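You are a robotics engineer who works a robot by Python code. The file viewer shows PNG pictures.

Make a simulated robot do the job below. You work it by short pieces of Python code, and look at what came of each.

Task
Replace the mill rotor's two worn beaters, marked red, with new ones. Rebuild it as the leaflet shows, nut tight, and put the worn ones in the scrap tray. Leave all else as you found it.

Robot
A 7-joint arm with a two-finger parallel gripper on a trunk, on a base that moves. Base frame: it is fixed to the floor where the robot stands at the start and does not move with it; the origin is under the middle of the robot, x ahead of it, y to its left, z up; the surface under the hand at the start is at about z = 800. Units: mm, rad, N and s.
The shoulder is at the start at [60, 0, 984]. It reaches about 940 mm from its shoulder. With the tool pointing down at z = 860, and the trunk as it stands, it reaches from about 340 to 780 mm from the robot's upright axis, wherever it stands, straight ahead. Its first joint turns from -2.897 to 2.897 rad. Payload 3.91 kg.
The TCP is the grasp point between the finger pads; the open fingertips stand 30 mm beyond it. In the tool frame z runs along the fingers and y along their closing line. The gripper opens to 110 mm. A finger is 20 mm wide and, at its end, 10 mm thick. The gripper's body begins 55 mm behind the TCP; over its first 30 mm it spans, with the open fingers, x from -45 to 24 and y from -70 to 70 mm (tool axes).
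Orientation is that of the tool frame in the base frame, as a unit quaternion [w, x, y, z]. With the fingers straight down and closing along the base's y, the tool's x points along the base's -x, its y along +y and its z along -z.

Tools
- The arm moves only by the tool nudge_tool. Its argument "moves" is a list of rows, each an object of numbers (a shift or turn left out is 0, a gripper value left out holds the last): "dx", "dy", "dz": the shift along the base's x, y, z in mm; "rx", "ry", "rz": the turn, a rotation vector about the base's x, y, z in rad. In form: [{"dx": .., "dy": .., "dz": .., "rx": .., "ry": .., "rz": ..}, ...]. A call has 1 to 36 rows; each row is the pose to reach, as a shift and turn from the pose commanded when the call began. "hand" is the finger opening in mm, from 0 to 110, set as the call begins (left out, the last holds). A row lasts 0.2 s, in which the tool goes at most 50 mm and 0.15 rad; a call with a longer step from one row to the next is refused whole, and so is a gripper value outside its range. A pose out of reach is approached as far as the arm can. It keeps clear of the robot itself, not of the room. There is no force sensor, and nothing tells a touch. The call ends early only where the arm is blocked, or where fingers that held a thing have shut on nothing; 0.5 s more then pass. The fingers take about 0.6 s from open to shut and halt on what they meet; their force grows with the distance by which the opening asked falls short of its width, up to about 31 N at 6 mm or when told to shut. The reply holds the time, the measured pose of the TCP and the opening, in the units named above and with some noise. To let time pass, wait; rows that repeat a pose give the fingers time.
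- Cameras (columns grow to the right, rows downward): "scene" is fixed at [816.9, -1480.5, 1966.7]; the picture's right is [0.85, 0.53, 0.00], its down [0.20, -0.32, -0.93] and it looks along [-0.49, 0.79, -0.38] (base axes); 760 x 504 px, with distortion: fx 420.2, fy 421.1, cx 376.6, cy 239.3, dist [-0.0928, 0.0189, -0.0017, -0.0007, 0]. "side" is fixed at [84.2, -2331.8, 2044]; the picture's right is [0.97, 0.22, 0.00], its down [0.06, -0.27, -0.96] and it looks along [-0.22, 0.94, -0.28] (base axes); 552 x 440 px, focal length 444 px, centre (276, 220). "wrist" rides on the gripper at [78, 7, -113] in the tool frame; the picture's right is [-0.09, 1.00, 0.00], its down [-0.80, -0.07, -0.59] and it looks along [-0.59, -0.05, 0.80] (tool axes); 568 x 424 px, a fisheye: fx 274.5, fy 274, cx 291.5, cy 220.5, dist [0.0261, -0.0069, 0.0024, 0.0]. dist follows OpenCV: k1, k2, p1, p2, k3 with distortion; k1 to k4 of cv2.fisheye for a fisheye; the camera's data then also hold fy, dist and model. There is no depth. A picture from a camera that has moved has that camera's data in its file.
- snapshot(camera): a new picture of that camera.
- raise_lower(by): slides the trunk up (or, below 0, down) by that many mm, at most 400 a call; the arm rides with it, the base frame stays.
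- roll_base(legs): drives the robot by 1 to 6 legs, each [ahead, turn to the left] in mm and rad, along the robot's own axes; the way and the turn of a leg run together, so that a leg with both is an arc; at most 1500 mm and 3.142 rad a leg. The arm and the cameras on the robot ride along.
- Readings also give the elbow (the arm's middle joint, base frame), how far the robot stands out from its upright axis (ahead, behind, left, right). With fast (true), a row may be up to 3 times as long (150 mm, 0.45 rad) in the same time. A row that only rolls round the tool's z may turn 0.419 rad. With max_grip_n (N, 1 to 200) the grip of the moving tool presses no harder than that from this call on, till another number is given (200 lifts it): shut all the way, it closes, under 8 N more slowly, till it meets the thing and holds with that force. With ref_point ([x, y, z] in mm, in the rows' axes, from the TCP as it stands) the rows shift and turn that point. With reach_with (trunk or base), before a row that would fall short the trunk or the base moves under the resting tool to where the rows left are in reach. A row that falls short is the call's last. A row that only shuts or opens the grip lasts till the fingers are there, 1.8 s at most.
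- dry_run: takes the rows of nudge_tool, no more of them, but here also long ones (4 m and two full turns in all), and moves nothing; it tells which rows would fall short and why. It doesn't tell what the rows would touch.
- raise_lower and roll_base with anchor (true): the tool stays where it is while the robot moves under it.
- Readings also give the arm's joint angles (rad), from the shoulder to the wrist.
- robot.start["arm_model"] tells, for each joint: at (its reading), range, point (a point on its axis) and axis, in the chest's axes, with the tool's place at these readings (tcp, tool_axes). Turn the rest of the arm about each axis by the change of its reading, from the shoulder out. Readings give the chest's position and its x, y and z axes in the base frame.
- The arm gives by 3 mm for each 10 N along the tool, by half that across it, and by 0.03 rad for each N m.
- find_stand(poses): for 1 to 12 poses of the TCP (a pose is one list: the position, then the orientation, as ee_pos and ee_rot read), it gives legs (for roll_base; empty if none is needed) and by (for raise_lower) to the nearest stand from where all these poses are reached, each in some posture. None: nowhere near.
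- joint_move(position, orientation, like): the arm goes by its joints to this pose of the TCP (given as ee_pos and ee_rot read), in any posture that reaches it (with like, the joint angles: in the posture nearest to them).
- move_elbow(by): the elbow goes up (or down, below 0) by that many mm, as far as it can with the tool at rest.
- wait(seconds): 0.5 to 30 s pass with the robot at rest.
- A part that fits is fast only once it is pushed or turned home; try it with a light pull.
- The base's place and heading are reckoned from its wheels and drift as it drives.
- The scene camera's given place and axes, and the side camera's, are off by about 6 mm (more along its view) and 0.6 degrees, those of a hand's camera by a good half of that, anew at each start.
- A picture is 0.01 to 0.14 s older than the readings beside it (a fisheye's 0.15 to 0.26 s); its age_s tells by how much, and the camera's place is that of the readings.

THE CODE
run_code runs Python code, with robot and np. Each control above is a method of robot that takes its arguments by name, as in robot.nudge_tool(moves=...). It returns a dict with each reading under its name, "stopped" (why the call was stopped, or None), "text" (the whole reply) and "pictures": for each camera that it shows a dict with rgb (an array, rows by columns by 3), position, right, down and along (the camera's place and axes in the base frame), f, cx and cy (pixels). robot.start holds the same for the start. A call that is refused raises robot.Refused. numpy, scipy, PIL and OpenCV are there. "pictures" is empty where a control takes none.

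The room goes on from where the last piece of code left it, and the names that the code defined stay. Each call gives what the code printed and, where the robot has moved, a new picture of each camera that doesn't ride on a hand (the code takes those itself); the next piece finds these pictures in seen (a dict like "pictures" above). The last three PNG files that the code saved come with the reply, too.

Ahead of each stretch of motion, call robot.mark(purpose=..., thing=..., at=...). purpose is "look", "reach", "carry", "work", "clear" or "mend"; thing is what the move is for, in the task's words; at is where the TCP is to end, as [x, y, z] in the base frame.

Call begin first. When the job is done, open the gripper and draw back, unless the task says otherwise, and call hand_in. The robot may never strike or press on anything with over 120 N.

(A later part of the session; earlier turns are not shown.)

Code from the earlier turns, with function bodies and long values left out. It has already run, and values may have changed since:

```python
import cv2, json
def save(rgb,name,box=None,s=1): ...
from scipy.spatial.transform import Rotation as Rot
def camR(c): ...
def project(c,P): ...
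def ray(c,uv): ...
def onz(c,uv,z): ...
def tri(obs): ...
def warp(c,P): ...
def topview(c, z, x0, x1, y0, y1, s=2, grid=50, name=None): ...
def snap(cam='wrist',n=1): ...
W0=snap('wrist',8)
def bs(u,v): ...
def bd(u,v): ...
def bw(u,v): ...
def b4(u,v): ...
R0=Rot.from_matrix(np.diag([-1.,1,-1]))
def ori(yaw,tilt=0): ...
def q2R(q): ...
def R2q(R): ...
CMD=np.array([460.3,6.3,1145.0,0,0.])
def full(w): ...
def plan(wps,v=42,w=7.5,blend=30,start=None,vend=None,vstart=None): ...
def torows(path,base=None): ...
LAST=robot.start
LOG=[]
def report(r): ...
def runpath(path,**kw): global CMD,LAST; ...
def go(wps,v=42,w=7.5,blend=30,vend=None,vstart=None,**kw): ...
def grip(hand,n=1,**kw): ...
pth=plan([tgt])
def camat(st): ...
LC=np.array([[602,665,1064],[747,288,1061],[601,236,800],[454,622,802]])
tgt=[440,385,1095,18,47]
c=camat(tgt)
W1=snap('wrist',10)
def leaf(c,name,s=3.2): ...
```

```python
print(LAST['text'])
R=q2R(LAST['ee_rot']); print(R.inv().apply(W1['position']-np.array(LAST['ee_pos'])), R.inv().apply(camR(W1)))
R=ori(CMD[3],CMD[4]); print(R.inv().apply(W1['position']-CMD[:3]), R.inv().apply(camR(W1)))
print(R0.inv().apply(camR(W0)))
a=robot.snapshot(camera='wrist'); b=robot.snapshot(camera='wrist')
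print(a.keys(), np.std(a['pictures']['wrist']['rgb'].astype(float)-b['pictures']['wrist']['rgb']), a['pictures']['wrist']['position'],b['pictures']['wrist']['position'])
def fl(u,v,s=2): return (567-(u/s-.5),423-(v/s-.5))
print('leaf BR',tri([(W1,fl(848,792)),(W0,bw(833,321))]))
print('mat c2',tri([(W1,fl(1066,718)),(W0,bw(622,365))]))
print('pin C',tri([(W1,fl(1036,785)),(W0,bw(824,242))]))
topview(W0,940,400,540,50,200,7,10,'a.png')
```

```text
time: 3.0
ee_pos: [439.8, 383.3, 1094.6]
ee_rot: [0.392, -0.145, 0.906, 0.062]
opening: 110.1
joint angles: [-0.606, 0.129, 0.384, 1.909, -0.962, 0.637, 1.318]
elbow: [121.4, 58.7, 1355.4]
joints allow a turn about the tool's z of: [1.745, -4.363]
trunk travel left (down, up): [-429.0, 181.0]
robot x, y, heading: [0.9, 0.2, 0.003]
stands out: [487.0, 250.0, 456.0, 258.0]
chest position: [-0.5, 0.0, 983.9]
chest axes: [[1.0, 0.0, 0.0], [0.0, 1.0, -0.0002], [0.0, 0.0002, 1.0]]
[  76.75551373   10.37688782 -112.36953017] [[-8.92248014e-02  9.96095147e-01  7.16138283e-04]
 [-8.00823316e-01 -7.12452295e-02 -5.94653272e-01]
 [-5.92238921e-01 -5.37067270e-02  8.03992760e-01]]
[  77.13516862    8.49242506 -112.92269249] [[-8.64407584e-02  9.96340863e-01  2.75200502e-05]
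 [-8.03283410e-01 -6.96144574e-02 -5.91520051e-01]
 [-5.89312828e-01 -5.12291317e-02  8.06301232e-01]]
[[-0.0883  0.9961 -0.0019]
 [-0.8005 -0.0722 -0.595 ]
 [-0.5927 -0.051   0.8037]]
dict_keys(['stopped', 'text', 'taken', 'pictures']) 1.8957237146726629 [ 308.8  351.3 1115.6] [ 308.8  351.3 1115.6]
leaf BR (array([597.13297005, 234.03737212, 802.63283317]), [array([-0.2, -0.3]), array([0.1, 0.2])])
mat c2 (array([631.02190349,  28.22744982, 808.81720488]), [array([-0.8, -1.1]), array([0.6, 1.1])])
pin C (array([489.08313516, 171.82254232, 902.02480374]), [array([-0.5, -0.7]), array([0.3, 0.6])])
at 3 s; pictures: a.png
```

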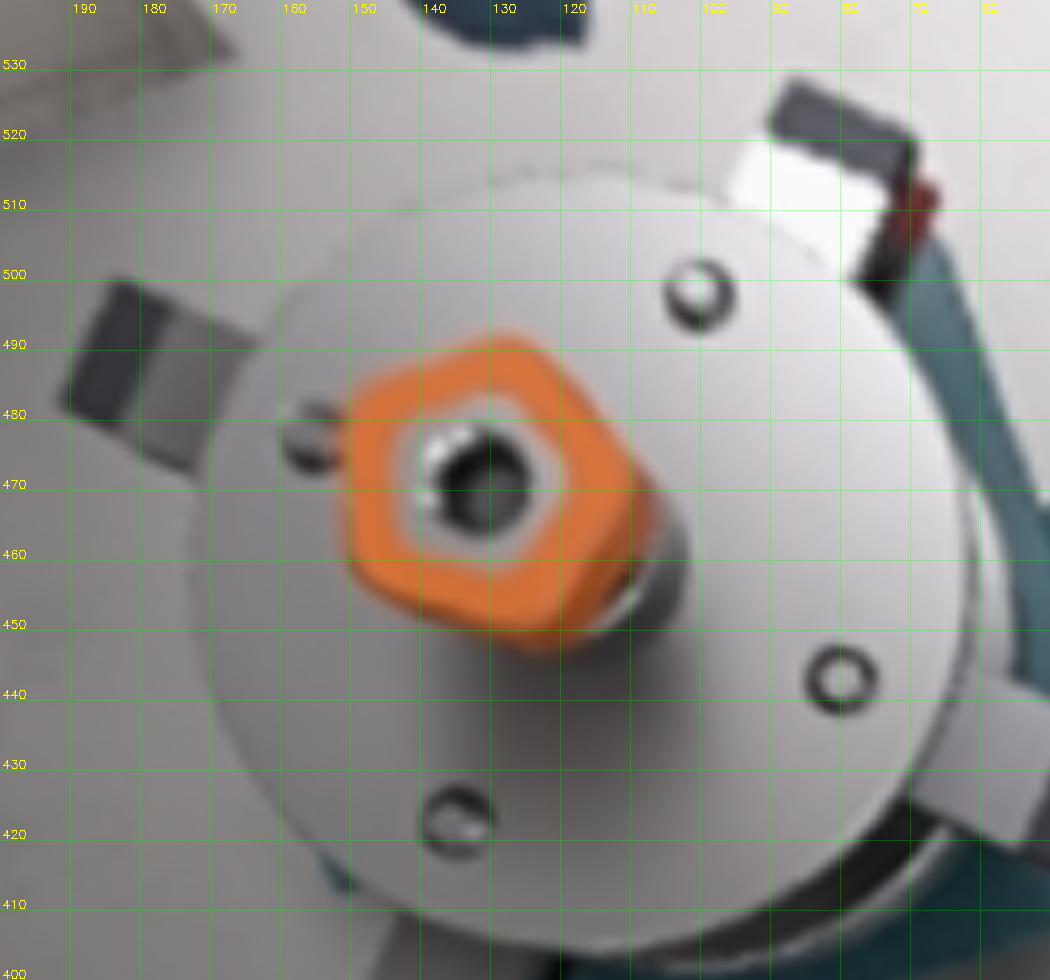

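```python
AM=robot.start['arm_model']
def fk(r):
    q=np.array(r['joint angles'])-np.array(AM['at']); P=np.array(AM['tcp'],float); Rm=np.array(AM['tool_axes']).T
    for i in range(6,-1,-1):
        ax=np.array(AM['axis'][i],float); ax/=np.linalg.norm(ax); Ri=Rot.from_rotvec(ax*q[i]).as_matrix(); p=np.array(AM['point'][i])
        P=Ri@(P-p)+p; Rm=Ri@Rm
    C=np.array(r['chest axes']).T
    return np.array(r['chest position'])+C@P,Rot.from_matrix(C@Rm)
print(fk(robot.start)[0],fk(LAST)[0],np.degrees((fk(LAST)[1]*ori(18,47).inv()).as_rotvec()))
VIEWS={}
def look(name,n=6):
    c=snap('wrist',n); c['cmd']=CMD.copy(); c['r']={k:v for k,v in LAST.items() if k!='pictures'}; VIEWS[name]=c
    R=ori(CMD[3],CMD[4]); Rc=Rot.from_matrix(camR(c).T@camR(W0))*R0
    print(name,'cam in cmd tool',np.round(R.inv().apply(c['position']-CMD[:3]),1),'cam rot err',np.round(np.degrees((Rc*R.inv()).as_rotvec()),2),'fk-cmd',np.round(fk(LAST)[0]-CMD[:3],1),np.round(np.degrees((fk(LAST)[1]*R.inv()).as_rotvec()),2))
    return c
W0['cmd']=np.array([460.3,6.3,1145.0,0,0.]); W0['r']=robot.start; VIEWS['W0']=W0
W1=look('W1',10)
tgt=[472,131,1060,-45,0]
pth=plan([tgt]); p2=plan([[472,131,1000,-130,0]],start=full(tgt))
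print(robot.dry_run(moves=torows(list(pth)+list(p2)))['text'])
robot.mark(purpose='reach',thing='nut',at=[472,131,955])
r=go([tgt],hand=80)
W2=look('W2'); save(W2['rgb'][::-1,::-1],'a.png',s=2); print(LAST['text'])
```

```text
[ 460.24545836    5.40519219 1145.19963462] [ 439.85382062  384.47794753 1095.46045242] [-0.11978961  0.06471001  0.04210145]
W1 cam in cmd tool [  77.1    8.5 -112.9] cam rot err [-0.22  0.2   0.01] fk-cmd [-0.1 -0.5  0.5] [-0.12  0.06  0.04]
every row is in reach
t 6.2 stop None | cmd [ 472.  131. 1060.  -45.    0.] | err [ 0.4 -0.5 -0.9] rot err deg [-0.11  0.04 -0.03] | open 80.1 | q [-0.185, 0.145, 0.134, 1.792, -0.023, 1.206, 1.112] chest [-0.5, -0.1, 983.9]
W2 cam in cmd tool [  78.5    6.6 -112.8] cam rot err [-0.09  0.08 -0.04] fk-cmd [-0.1 -1.7 -0. ] [-0.12 -0.04 -0.06]
time: 6.2
ee_pos: [472.4, 130.5, 1059.1]
ee_rot: [0.0, 0.383, 0.924, -0.001]
opening: 80.1
joint angles: [-0.185, 0.145, 0.134, 1.792, -0.023, 1.206, 1.112]
elbow: [149.3, 21.2, 1355.4]
joints allow a turn about the tool's z of: [1.92, -4.189]
trunk travel left (down, up): [-429.0, 181.0]
robot x, y, heading: [0.9, 0.2, 0.003]
stands out: [529.0, 250.0, 258.0, 258.0]
chest position: [-0.5, -0.1, 983.9]
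chest axes: [[1.0, 0.0, 0.0], [0.0, 1.0, -0.0001], [0.0, 0.0001, 1.0]]
at 6 s; pictures: scene, side, a.png
```

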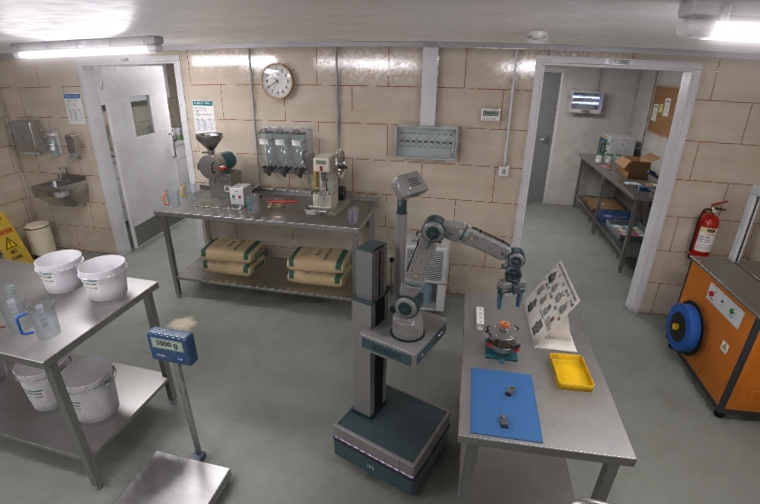

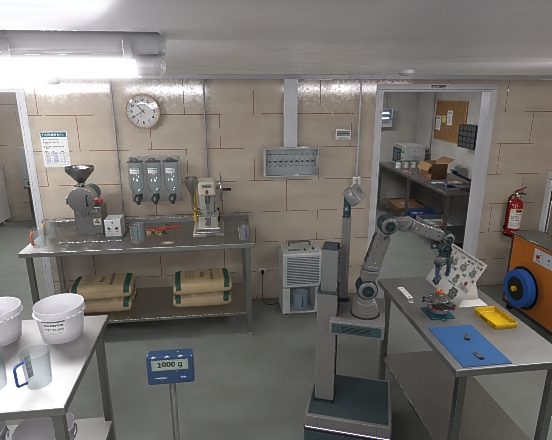

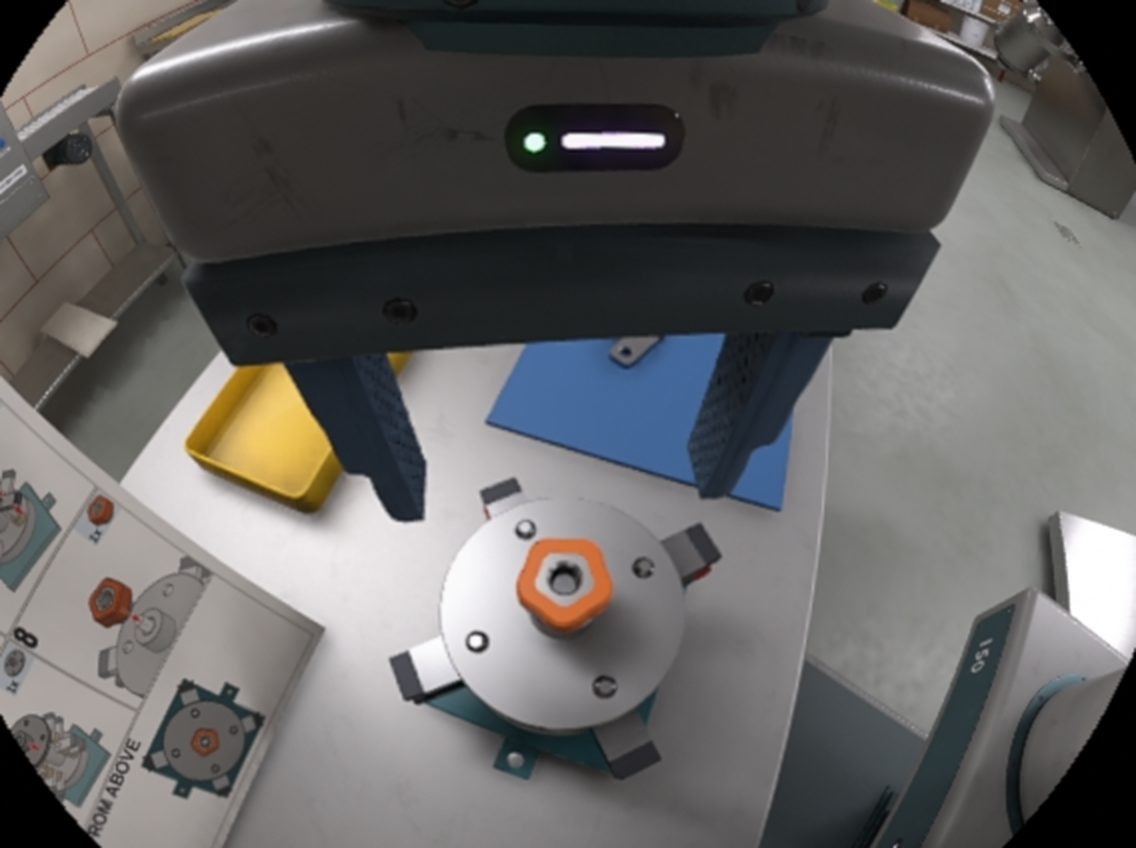

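```python
for n,a,b in[('nut',(565,577),(789,231)),('A',(643,567),(709,187)),('B',(526,529),(740,274)),('C',(477,641),(824,242)),('D',(605,686),(799,154)),('mat2',(487,421),(622,365)),('mat1',(780,507),(497,122)),('leaf',(324,628),(833,321))]:
    print(n,tri([(W2,fl(*a)),(W0,bw(*b))]))
r=go([[472,131,1000,-143]],w=14,hand=70)
W3=look('W3'); save(W3['rgb'][::-1,::-1],'a.png',s=2)
```

```text
nut (array([467.27054011, 128.41794076, 945.53274621]), [array([0.8, 0.9]), array([ 0.1, -0.9])])
A (array([447.58330094,  87.73522645, 904.74406169]), [array([0.7, 0.8]), array([ 0.1, -0.9])])
B (array([508.62998614, 109.52864146, 904.6487673 ]), [array([0.9, 1. ]), array([ 0. , -1.1])])
C (array([486.77616708, 170.75970541, 903.2683681 ]), [array([0.7, 0.8]), array([ 0.1, -0.7])])
D (array([425.32669068, 148.39475767, 904.57125634]), [array([0.7, 0.8]), array([ 0.2, -0.8])])
mat2 (array([629.34286789,  27.3673505 , 804.01032171]), [array([0.7, 0.7]), array([-0.1, -0.8])])
mat1 (array([398.70990609, -55.79322897, 806.5940479 ]), [array([0.7, 0.7]), array([ 0.1, -1. ])])
leaf (array([594.89939684, 232.50693042, 804.83682881]), [array([0.3, 0.3]), array([ 0. , -0.4])])
Traceback (most recent call last):
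  File "code9", line 4, in <module>
    r=go([[472,131,1000,-143]],w=14,hand=70)
  File "code4", line 51, in go
    return runpath(plan(wps,v,w,blend,vend=vend,vstart=vstart),**kw)
  File "code4", line 47, in runpath
    r=robot.nudge_tool(moves=torows(path),**kw); CMD=np.array(path[-1],float); LAST=r; LOG.append((CMD.copy(),{k:v for k,v in r.items() if k!='pictures'})); report(r)
Refused: row 2 steps farther than a row can; nothing moved
at 6 s; pictures: scene, side
```

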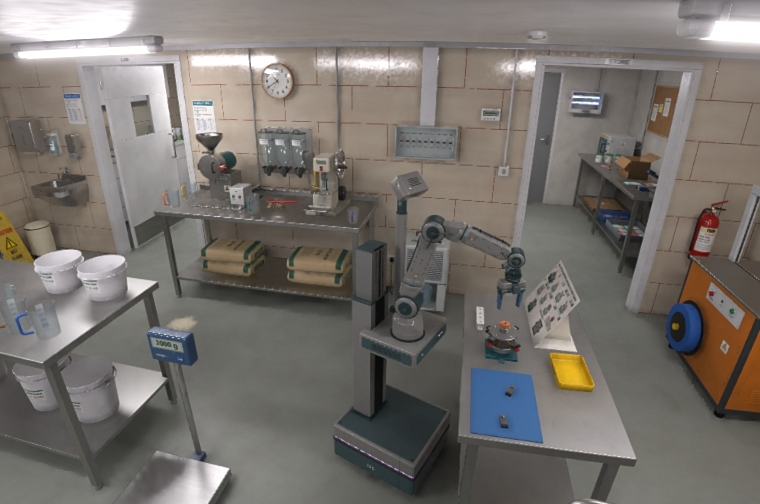

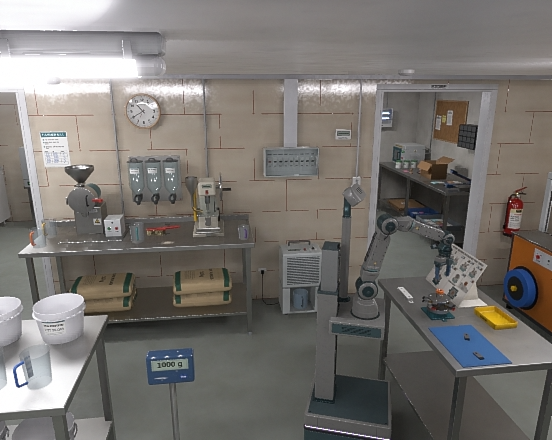

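```python
r=go([[468,129,1000,-143]],w=8.4,hand=70)
W3=look('W3'); save(W3['rgb'][::-1,::-1],'a.png',s=2)
```

```text
t 9.4 stop None | cmd [ 468.  129. 1000. -143.    0.] | err [-0.4 -1.4 -1.1] rot err deg [ 0.    0.   -0.17] | open 69.9 | q [-0.333, 0.185, -0.033, 1.918, 0.009, 1.037, 2.796] chest [-0.4, -0.1, 983.9]
W3 cam in cmd tool [  77.5    6.8 -112.8] cam rot err [ 0.37  0.05 -0.24] fk-cmd [ 0.1 -0.8  0.5] [ 0.12 -0.06 -0.25]
at 9 s; pictures: scene, side, a.png
```

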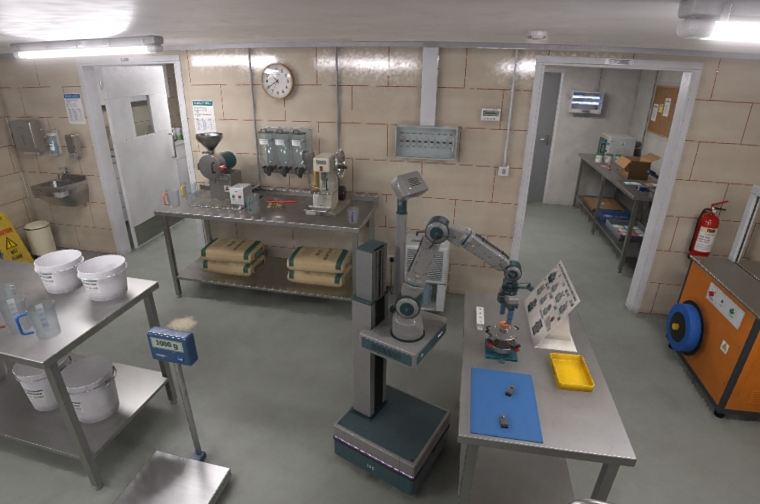

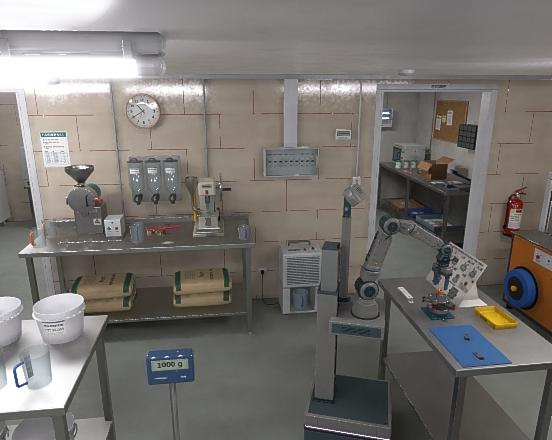

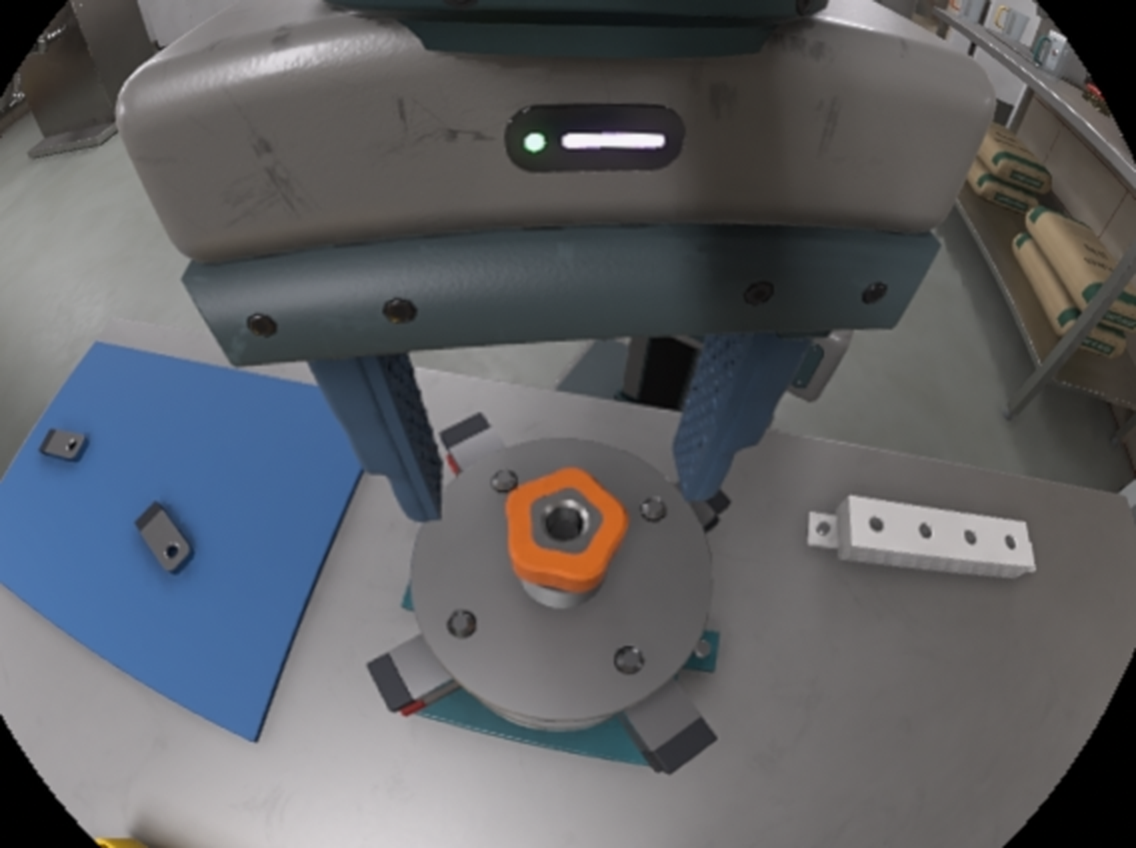

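```python
from scipy.optimize import least_squares
OBS={
'W0':{k:bw(*v) for k,v in dict(nut=(789,231),A=(709,187),B=(740,274),C=(824,242),D=(799,154),mat2=(622,365),mat1=(497,122),mat3=(205,319),leaf=(833,321),n1=(476.5,337),n2=(316,371),h1=(908,23),h2=(946,15),h3=(982,9),h4=(1014,4),hs=(867,32)).items()},
'W1':{k:fl(*v) for k,v in dict(C=(1036,785),leaf=(848,792),mat2=(1066,718)).items()},
'W2':{k:fl(*v) for k,v in dict(nut=(565,577),A=(643,567),B=(526,529),C=(477,641),D=(605,686),mat2=(487,421),mat1=(780,507),leaf=(324,628),n1=(626,351),tab=(515,759)).items()},
'W3':{k:fl(*v) for k,v in dict(nut=(565,519),A=(504,481),B=(461,623),C=(629,659),D=(653,508),mat2=(256,741),mat3=(97,342),n1=(172,550),n2=(72,444),h1=(877,524),h2=(925,531),h3=(970,537),h4=(1010,542),hs=(823,528),tab=(703,648)).items()}}
def sheet(items,name,half=10,s=8,cols=8):
    tiles=[]
    for vn,k,uv in items:
        c=VIEWS[vn]; g=(np.arange(2*half*s)-(half*s-.5))/s
        U,V=np.meshgrid(uv[0]+g,uv[1]+g); t=cv2.remap(c['rgb'],U.astype(np.float32),V.astype(np.float32),cv2.INTER_CUBIC).copy()
        cv2.drawMarker(t,(half*s,half*s),(0,255,0),cv2.MARKER_CROSS,10,1); cv2.putText(t,vn+' '+k,(2,12),0,.45,(255,255,0),1); tiles.append(t)
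    while len(tiles)%cols: tiles.append(np.zeros_like(tiles[0]))
    save(np.vstack([np.hstack(tiles[i:i+cols]) for i in range(0,len(tiles),cols)]),name)
sheet([(vn,k,uv) for vn in OBS for k,uv in OBS[vn].items()],'a.png')
CT=np.array([78,7,-113.]); RT=Rot.from_matrix((R0.inv().apply(camR(W0))).T)  # camera->tool
def mkcam(c,he,dp=np.zeros(6),st=None):
    st=c['cmd'] if st is None else st
    R=Rot.from_rotvec(np.radians(dp[3:]))*ori(st[3],st[4]); d=dict(c)
    d['position']=np.array(st[:3])+dp[:3]+R.apply(CT+he[:3]); M=(R*Rot.from_rotvec(np.radians(he[3:6]))*RT).as_matrix()
    d['right'],d['down'],d['along']=M.T; d['toolR']=R; d['toolP']=np.array(st[:3])+dp[:3]
    return d
def ba(OBS,extra=None,sp=.5,sr=.12,spx=.35,verbose=True):
    vn=list(OBS); ks=sorted({k for v in OBS.values() for k in v}); ks=[k for k in ks if sum(k in OBS[v] for v in vn)>1]
    X0=np.array([tri([(VIEWS[v],OBS[v][k]) for v in vn if k in OBS[v]])[0] for k in ks])
    def un(x): return x[:6],x[6:6+6*len(vn)].reshape(-1,6),dict(zip(ks,x[6+6*len(vn):].reshape(-1,3)))
    def res(x):
        he,dp,X=un(x); out=[he[:3]/3,he[3:]/.4,(dp[:,:3]/sp).ravel(),(dp[:,3:]/sr).ravel()]
        for i,v in enumerate(vn):
            c=mkcam(VIEWS[v],he,dp[i]); kk=[k for k in OBS[v] if k in X]
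            out.append(((project(c,[X[k] for k in kk])-np.array([OBS[v][k] for k in kk]))/spx).ravel())
        if extra: out.append(extra(he,X))
        return np.concatenate(out)
    s=least_squares(res,np.r_[np.zeros(6+6*len(vn)),X0.ravel()],loss='soft_l1',f_scale=2)
    he,dp,X=un(s.x); sd=np.sqrt(np.diag(np.linalg.inv(s.jac.T@s.jac))); sh,sdp,sX=un(sd)
    if verbose:
        print('cost',s.cost,'he',he.round(2),'+-',sh.round(2))
        for i,v in enumerate(vn): print(v,dp[i].round(2))
        for k in X: print(k,X[k].round(1),sX[k].round(1))
    return he,dict(zip(vn,dp)),X
HE,DP,X=ba(OBS)
```

```text
cost 20.711938820266457 he [ 2.03  2.4  -0.02 -0.01 -0.34  0.07] +- [0.9  0.65 1.68 0.09 0.16 0.23]
W0 [-0.06 -0.31 -0.23 -0.03 -0.   -0.09]
W1 [-0.   -0.07  0.05  0.05  0.06 -0.13]
W2 [ 0.2   0.49  0.03 -0.03 -0.05  0.08]
W3 [-0.14 -0.07  0.14 -0.06 -0.01  0.14]
A [449.7  89.7 902.8] [0.5 0.5 2.4]
B [511.3 111.5 902.4] [0.5 0.5 2.4]
C [489.1 173.4 900.4] [0.5 0.5 2.3]
D [427.1 151.1 902.2] [0.5 0.6 2.4]
h1 [318.7 281.5 815.5] [1.2 1.6 3. ]
h2 [305.  319.2 814.8] [1.3 1.8 3. ]
h3 [291.6 357.4 815. ] [1.5 2.1 3. ]
h4 [277.9 395.3 814.5] [1.6 2.4 3.1]
hs [330.7 250.  801.2] [1.1 1.4 3.1]
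leaf [599.2 235.7 801.1] [1.3 0.7 3.1]
mat1 [400.8 -53.1 807.3] [1.2 1.  3.2]
mat2 [630.7  30.6 807.1] [1.1 1.3 3.5]
mat3 [ 520.3 -378.8  814.5] [2.1 3.8 4.2]
n1 [583.3 -98.6 817.2] [1.1 1.5 3.1]
n2 [ 596.5 -266.7  820.1] [1.7 2.6 3.6]
nut [468.7 131.2 944.8] [0.5 0.5 2.2]
tab [441.8 208.8 805.5] [0.7 0.8 3.3]
at 9 s; pictures: a.png
```

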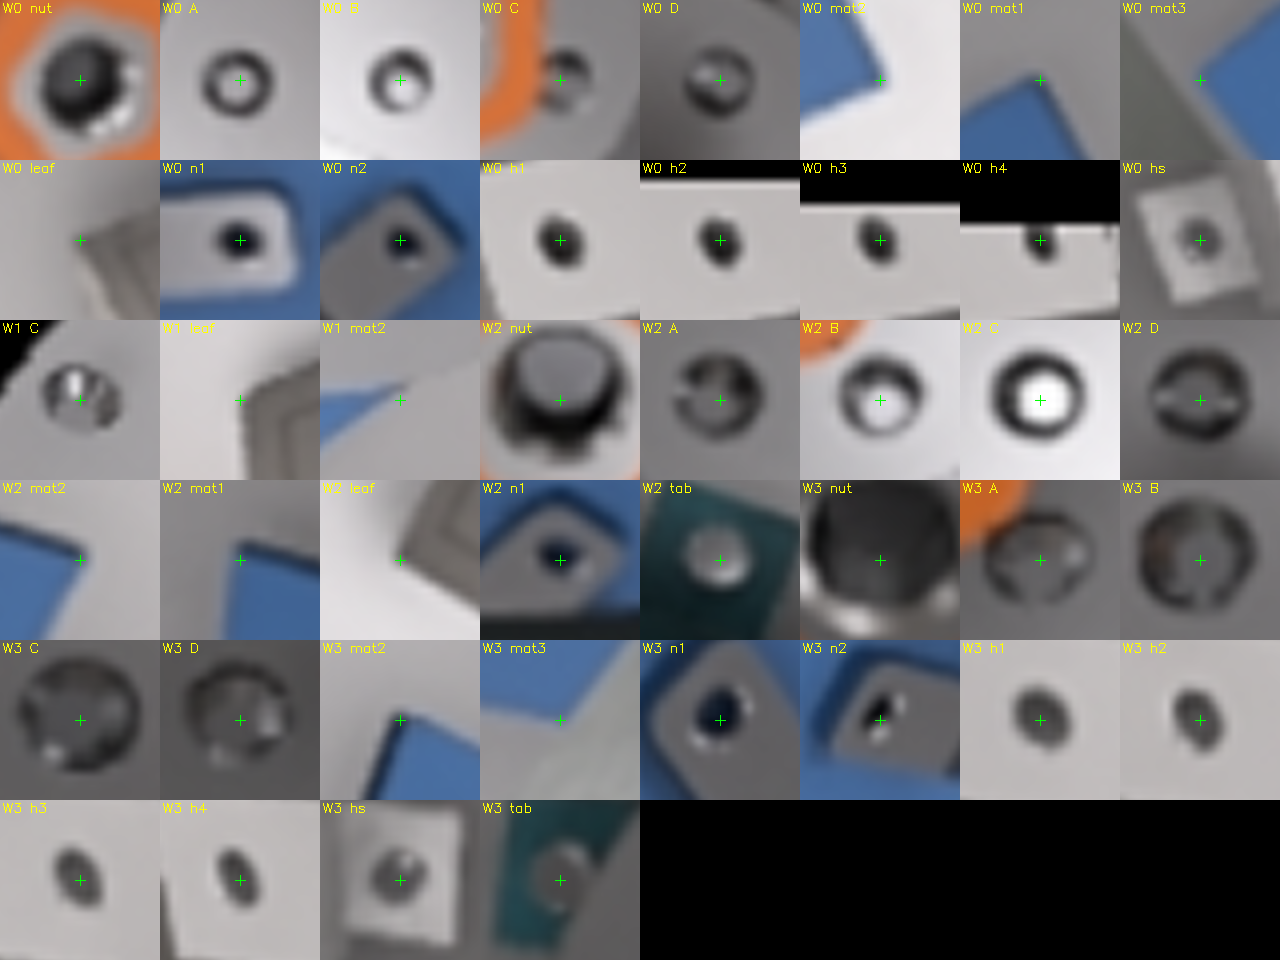

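```python
ADJ={'W0':dict(nut=(2,2),A=(-2,3),B=(0,1),C=(-2,1),D=(0,1),mat2=(6,2),mat1=(0,-8),mat3=(-3,0),leaf=(-2,0),n1=(0,2),n2=(2,4),h1=(1,2),h2=(0,2),h3=(-2,1),h4=(2,0)),
'W1':dict(C=(2,-1),leaf=(0,-6),mat2=(10,-18)),
'W2':dict(nut=(0,-5),A=(-2,-4),B=(1,-4),C=(-1,-4),D=(0,-4),mat2=(6,-6),mat1=(-3,-10),leaf=(-2,-2),n1=(2,-1),tab=(-2,-4)),
'W3':dict(nut=(2,-5),A=(-2,-1),B=(-3,-5),C=(0,-6),D=(-2,-8),mat2=(6,-6),mat3=(3,3),n1=(-2,-3),n2=(3,-7),h1=(2,-4),h2=(-2,0),h3=(-2,-2),h4=(2,-1),hs=(-3,-4),tab=(3,-4))}
for v in ADJ:
    for k,d in ADJ[v].items(): OBS[v][k]=tuple(np.array(OBS[v][k])+np.array(d)/8)
def flat(he,X):
    o=[]
    for g in(['A','B','C','D'],['mat1','mat2','mat3'],['h1','h2','h3','h4'],['n1','n2']):
        z=np.array([X[k][2] for k in g]); o.append((z-z.mean())/.2)
    o.append((np.mean([X[k][:2] for k in 'ABCD'],0)-X['nut'][:2])/.4)
    return np.concatenate(o)
HE,DP,X=ba(OBS,flat)
CAM={v:mkcam(VIEWS[v],HE,DP[v]) for v in DP}
save(np.hstack([topview(CAM[v],X['nut'][2],435,505,96,166,6.5,10) for v in('W0','W2','W3')]),'a.png')
def tool2px(P,he=None):
    c=mkcam(W0,HE if he is None else he); return project(c,c['toolP']+c['toolR'].apply(P))
def zoom(c,uv0,uv1,s,pts=(),lines=(),gain=1,gamma=1):
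    # flipped crop; uv0,uv1 in flipped pixel coords
    im=c['rgb'][::-1,::-1][uv0[1]:uv1[1],uv0[0]:uv1[0]].astype(float)
    im=np.clip(255*(im*gain/255)**gamma,0,255).astype(np.uint8); im=cv2.resize(im,None,fx=s,fy=s,interpolation=cv2.INTER_CUBIC)
    f=lambda p:(np.array([567,423])-np.array(p)-np.array(uv0)+.5)*s-.5
    for p in pts: cv2.drawMarker(im,tuple(int(round(x)) for x in f(p)),(0,255,0),cv2.MARKER_CROSS,9,1)
    cols=[(0,255,0),(255,0,255),(0,255,255),(255,255,0)]
    for i,l in enumerate(lines): cv2.polylines(im,[np.round(f(l)*16).astype(np.int32)],False,cols[i%4],1,cv2.LINE_AA,4)
    return im
def tips(o,z=30): return [tool2px([[10,sg*o/2,z],[-10,sg*o/2,z],[-10,sg*(o/2+10),z],[10,sg*(o/2+10),z],[10,sg*o/2,z],[10,sg*o/2,0],[-10,sg*o/2,0]]) for sg in(1,-1)]
save(np.vstack([zoom(W1,(130,160),(430,280),4.5,lines=tips(110),gamma=.7),zoom(W2,(130,160),(430,280),4.5,lines=tips(80),gamma=.7)]),'b.png')
save(zoom(W3,(170,190),(380,400),6,gamma=.8),'c.png')
```

```text
cost 18.711185015867926 he [ 0.53  2.86 -0.74  0.12 -0.16 -0.1 ] +- [0.8  0.58 1.62 0.09 0.14 0.22]
W0 [-0.18 -0.15 -0.02  0.01 -0.   -0.19]
W1 [-0.04 -0.15  0.14  0.01  0.02 -0.04]
W2 [ 0.36  0.3   0.01  0.   -0.04 -0.  ]
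W3 [-0.12  0.02 -0.13  0.03  0.02  0.34]
A [449.8  89.5 903.1] [0.5 0.5 2.1]
B [511.3 111.9 903. ] [0.5 0.5 2.1]
C [489.1 173.3 902.9] [0.5 0.5 2.1]
D [427.4 151.  903. ] [0.5 0.6 2.1]
h1 [319.4 279.8 818.6] [1.1 1.4 2.6]
h2 [305.3 317.  818.6] [1.2 1.6 2.6]
h3 [291.8 355.  818.6] [1.3 1.9 2.6]
h4 [278.2 392.1 818.6] [1.4 2.1 2.6]
hs [330.3 249.7 802.5] [1.1 1.3 2.9]
leaf [598.2 235.1 802.4] [1.2 0.7 2.8]
mat1 [399.5 -53.  806.7] [1.1 0.9 3. ]
mat2 [631.7  31.7 806.6] [1.  1.1 3. ]
mat3 [ 523.1 -388.2  806.7] [2.1 2.8 3. ]
n1 [584.9 -99.1 814.7] [1.1 1.4 2.9]
n2 [ 600.8 -270.1  814.7] [1.7 2.2 2.9]
nut [469.1 131.2 946.4] [0.4 0.5 2.1]
tab [441.3 208.6 805.5] [0.7 0.8 3.2]
at 9 s; pictures: a.png, b.png, c.png
```

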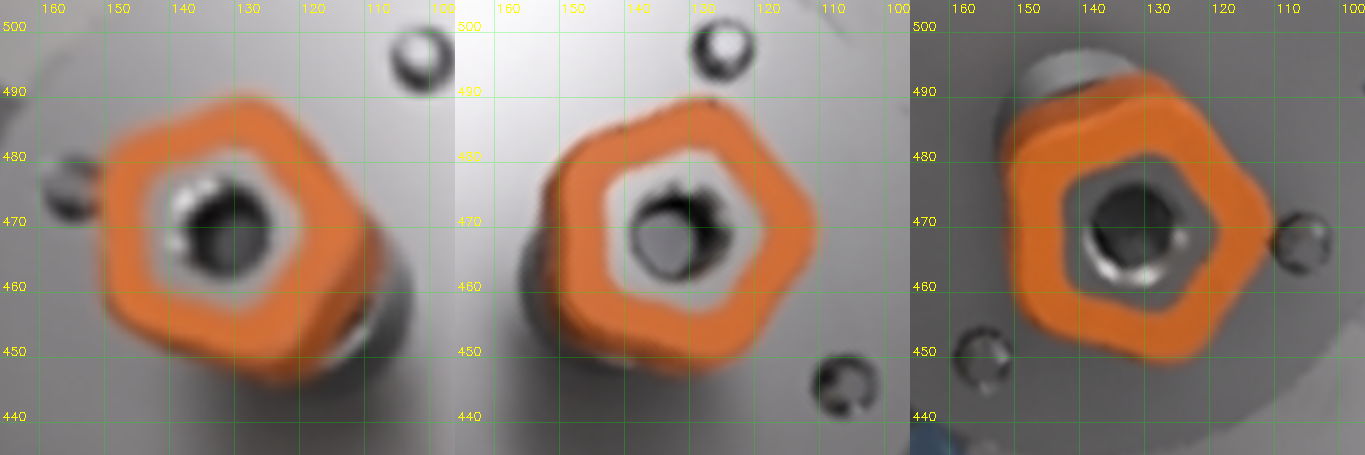

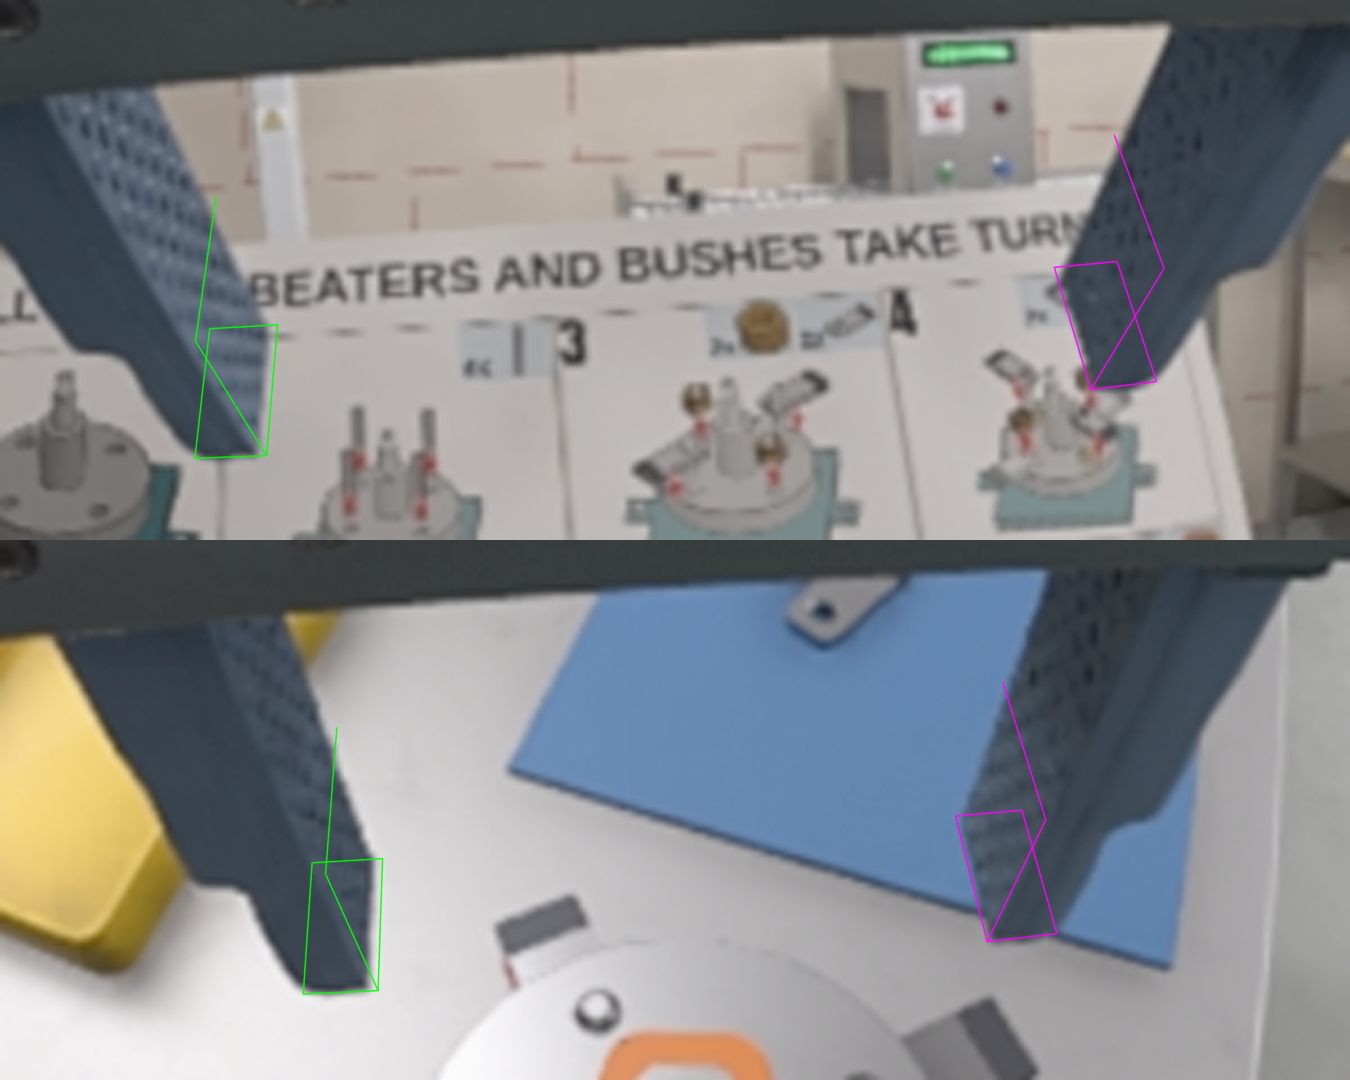

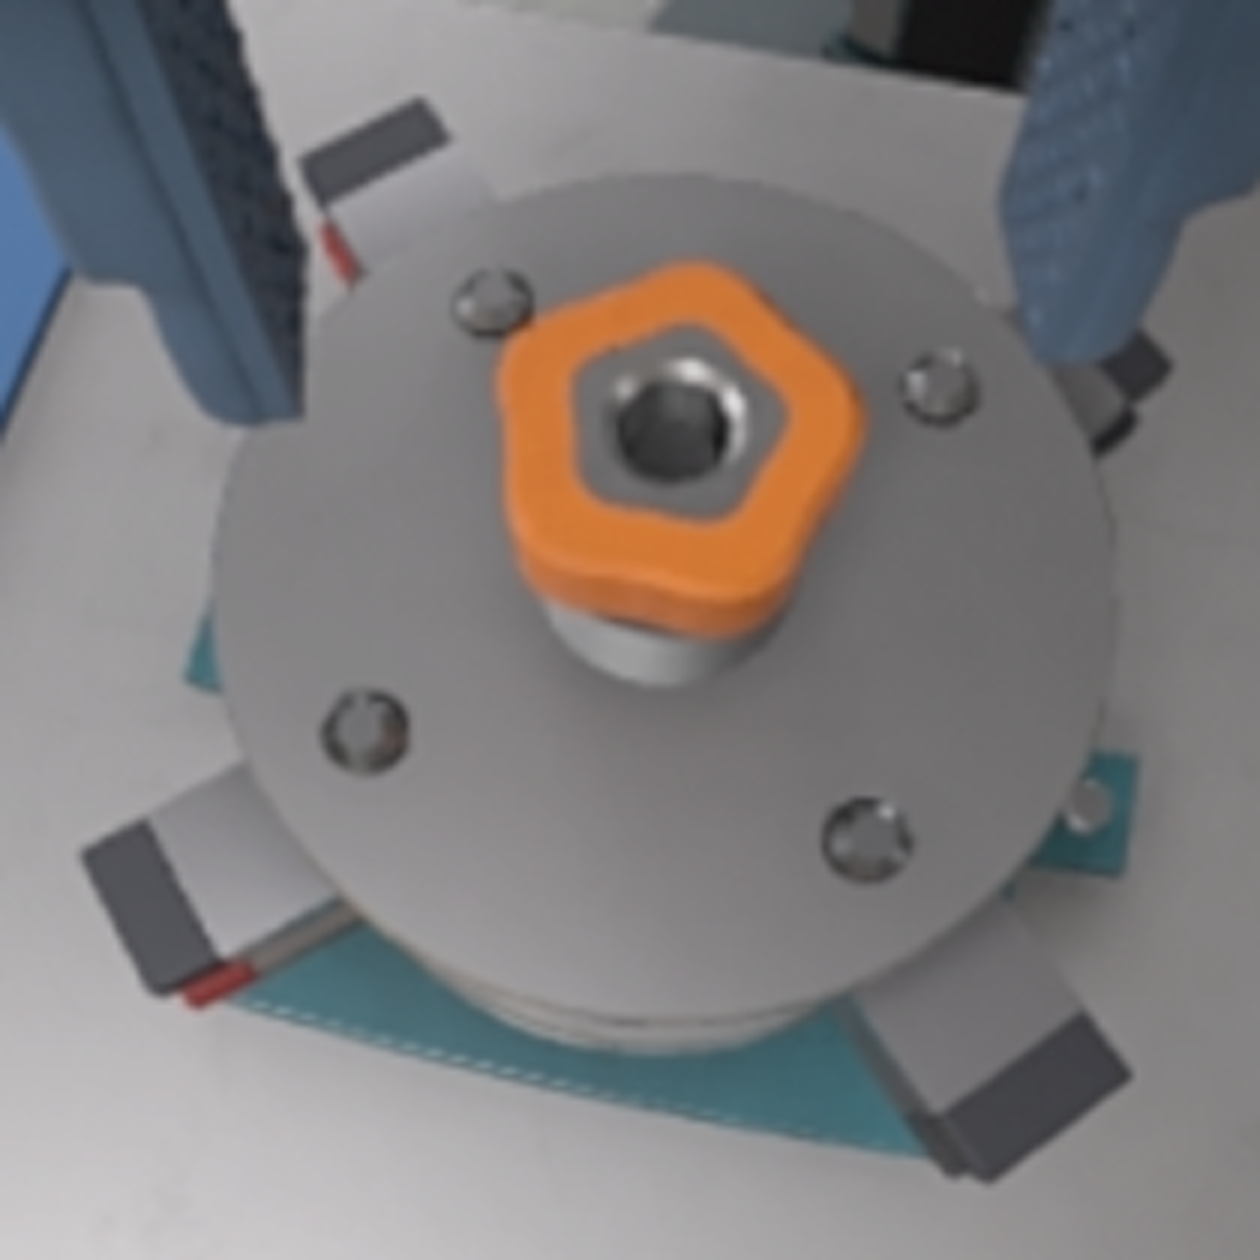

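```python
CEN=np.array([469.3,131.3])
def ty(yaw): return np.array([-np.sin(np.radians(yaw)),np.cos(np.radians(yaw))])
def fw(yaw): return np.array([np.cos(np.radians(yaw)),np.sin(np.radians(yaw))])   # = -tool x
xy=CEN-0.9*ty(-142)
robot.mark(purpose='reach',thing='nut',at=[*map(float,xy),960])
r=go([[*xy,960,-142]],v=20,hand=60)
r=grip(0)
W4=look('W4')
save(zoom(W4,(150,150),(420,400),4.5,gamma=.8),'a.png')
```

```text
t 10.8 stop None | cmd [ 468.7  132.   960.  -142.     0. ] | err [-0.2 -0.3  0.4] rot err deg [ 0.11  0.04 -0.08] | open 59.9 | q [-0.337, 0.237, -0.03, 1.976, 0.01, 0.93, 2.784] chest [-0.5, -0.1, 983.9]
t 11.8 stop None | cmd [ 468.7  132.   960.  -142.     0. ] | err [-0.5 -1.5 -0.8] rot err deg [ 0.04 -0.11  0.07] | open 39.0 | q [-0.335, 0.237, -0.03, 1.974, 0.01, 0.929, 2.777] chest [-0.5, -0.1, 983.9]
W4 cam in cmd tool [  78.4    6.3 -113.5] cam rot err [0.28 0.03 0.07] fk-cmd [ 0.  -1.4  0.7] [ 0.09 -0.08  0.05]
at 12 s; pictures: scene, side, a.png
```

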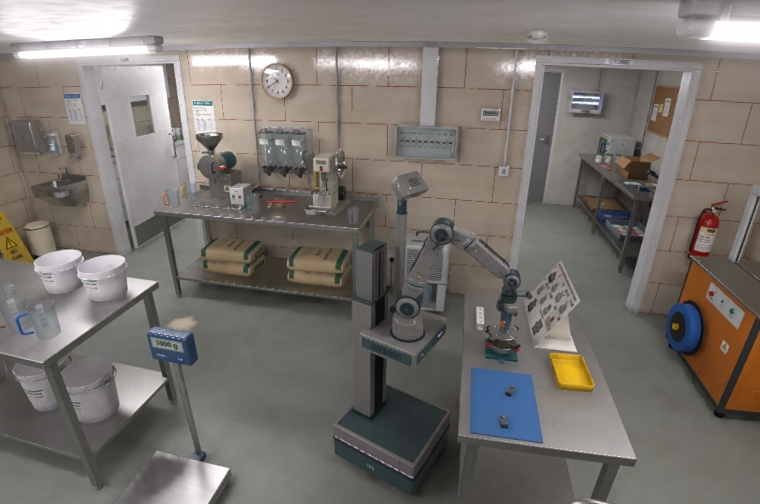

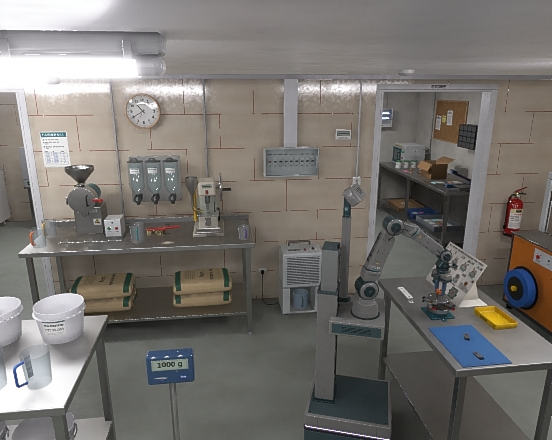

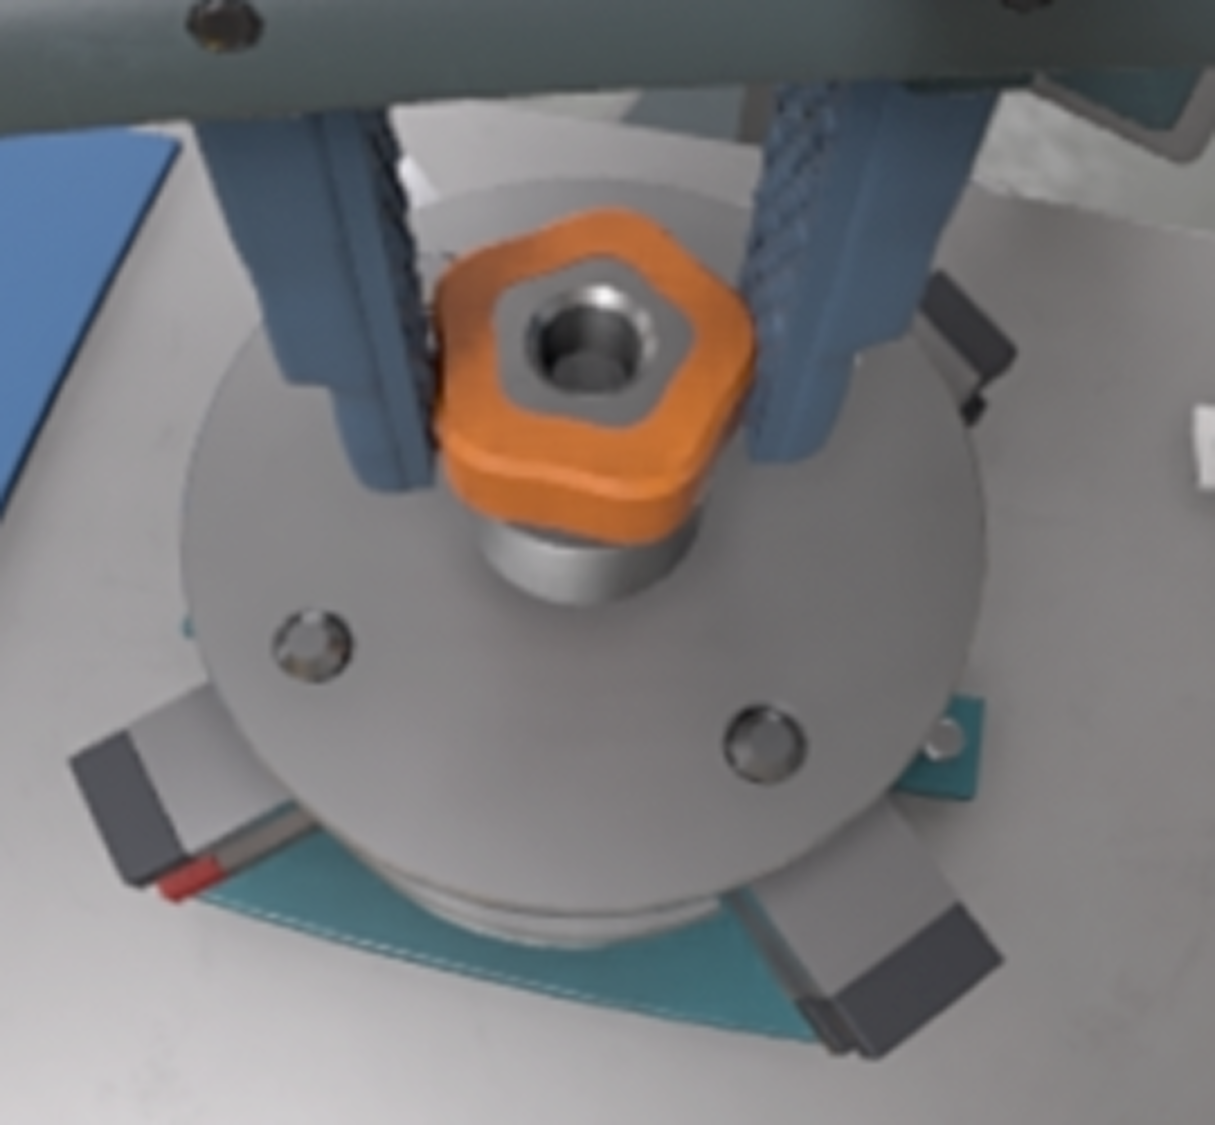

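```python
def screwpath(y1,dz,off=0.9,w=20,cen=None):
    cen=CEN if cen is None else cen
    p=plan([[CMD[0],CMD[1],CMD[2]+dz,y1]],w=w)
    for row in p: row[:2]=cen-off*ty(row[3])
    return p
robot.mark(purpose='work',thing='nut',at=[469.3,131.3,962])
try:
    r=runpath(screwpath(20,1.0))
except robot.Refused as e:
    print('refused',e); r=runpath(screwpath(20,1.0,w=8.4))
W5=look('W5')
save(zoom(W5,(150,150),(420,400),4.5,gamma=.8),'a.png')
```

```text
t 14.4 stop None | cmd [469.6 130.5 961.   20.    0. ] | err [-1.7  0.8 -0.9] rot err deg [-0.02  0.11  0.28] | open 39.0 | q [-0.002, 0.253, 0.354, 1.97, -0.108, 0.937, 0.056] chest [-0.7, 0.1, 984.0]
W5 cam in cmd tool [  78.     7.8 -113. ] cam rot err [-0.19  0.01  0.32] fk-cmd [-0.4  0.3 -0.1] [-0.03  0.02  0.26]
at 14 s; pictures: scene, side, a.png
```

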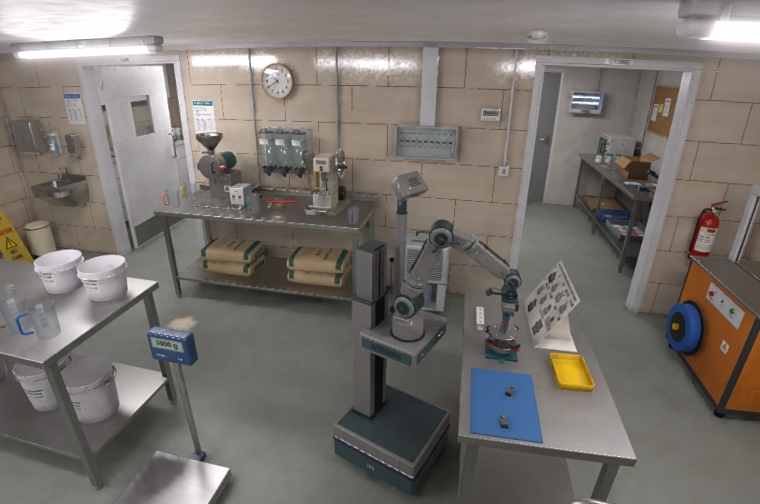

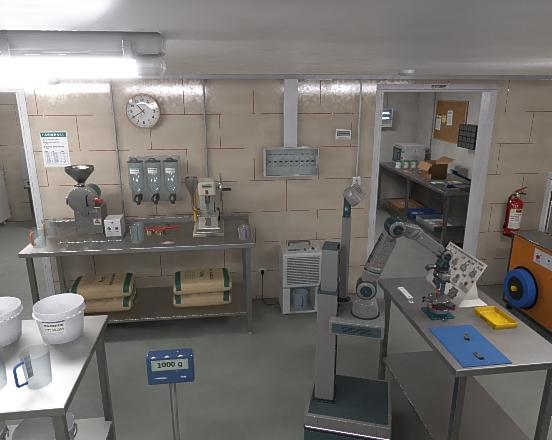

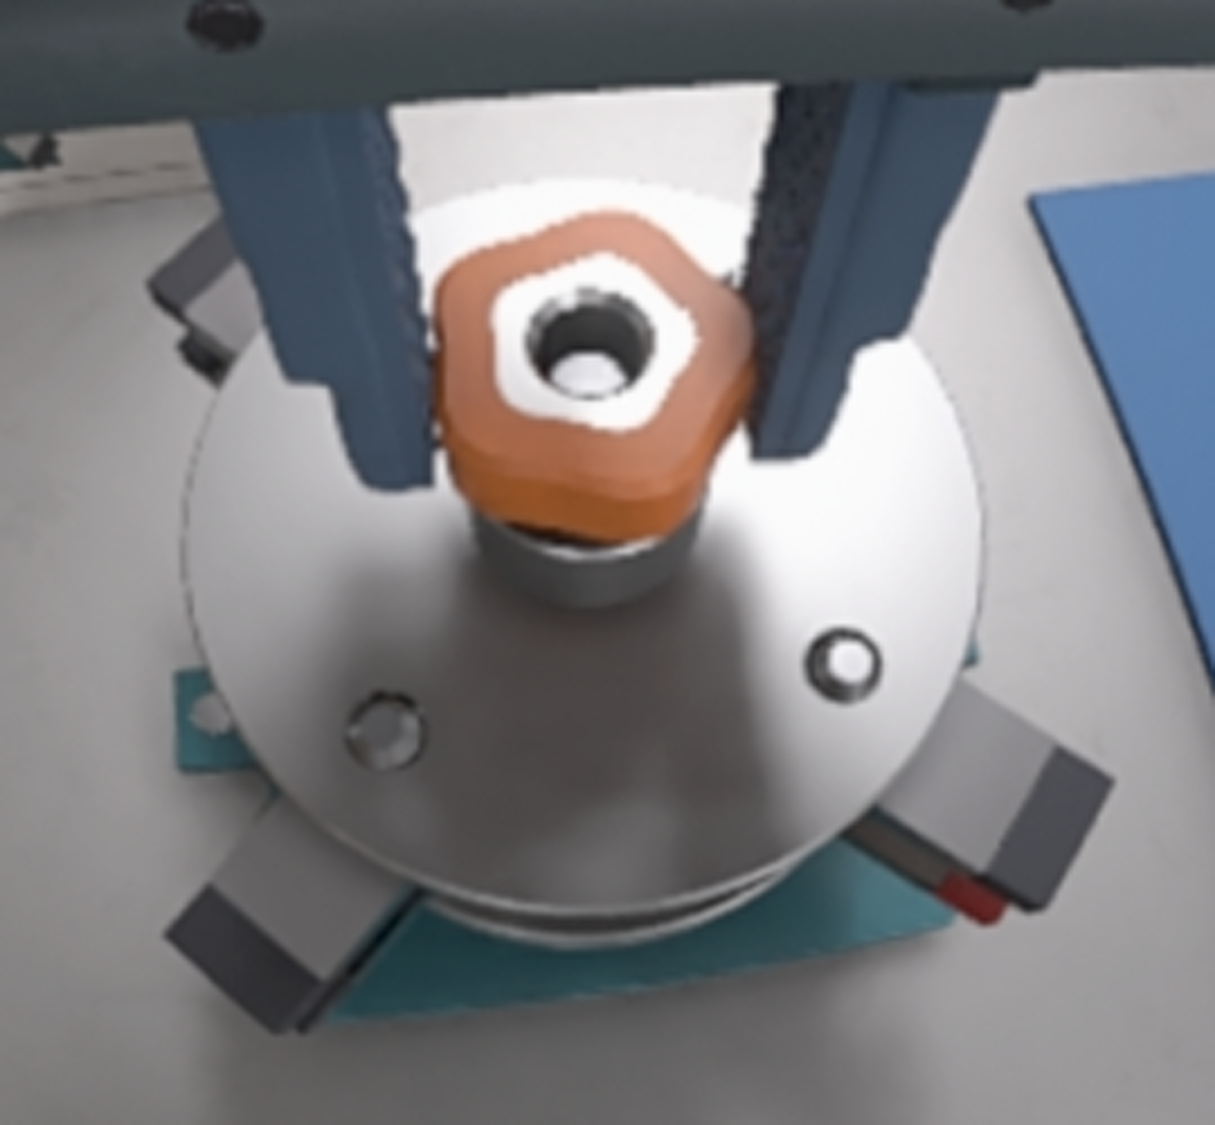

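```python
r=runpath(screwpath(182,2.0))
W6=look('W6')
save(zoom(W6,(150,150),(420,400),4.5,gamma=.8),'a.png'); save(W6['rgb'][::-1,::-1],'b.png',s=2)
```

```text
t 16.9 stop None | cmd [469.3 132.2 963.  182.    0. ] | err [-0.7 -1.2 -1.1] rot err deg [ 0.   -0.11  0.18] | open 39.0 | q [0.445, 0.347, 0.902, 1.972, -0.328, 0.974, -2.564] chest [-0.6, -0.2, 984.0]
W6 cam in cmd tool [  78.4    6.6 -111.7] cam rot err [ 0.15 -0.08  0.27] fk-cmd [-0.4 -1.8 -1.4] [ 0.04 -0.03  0.17]
at 17 s; pictures: scene, side, a.png, b.png
```

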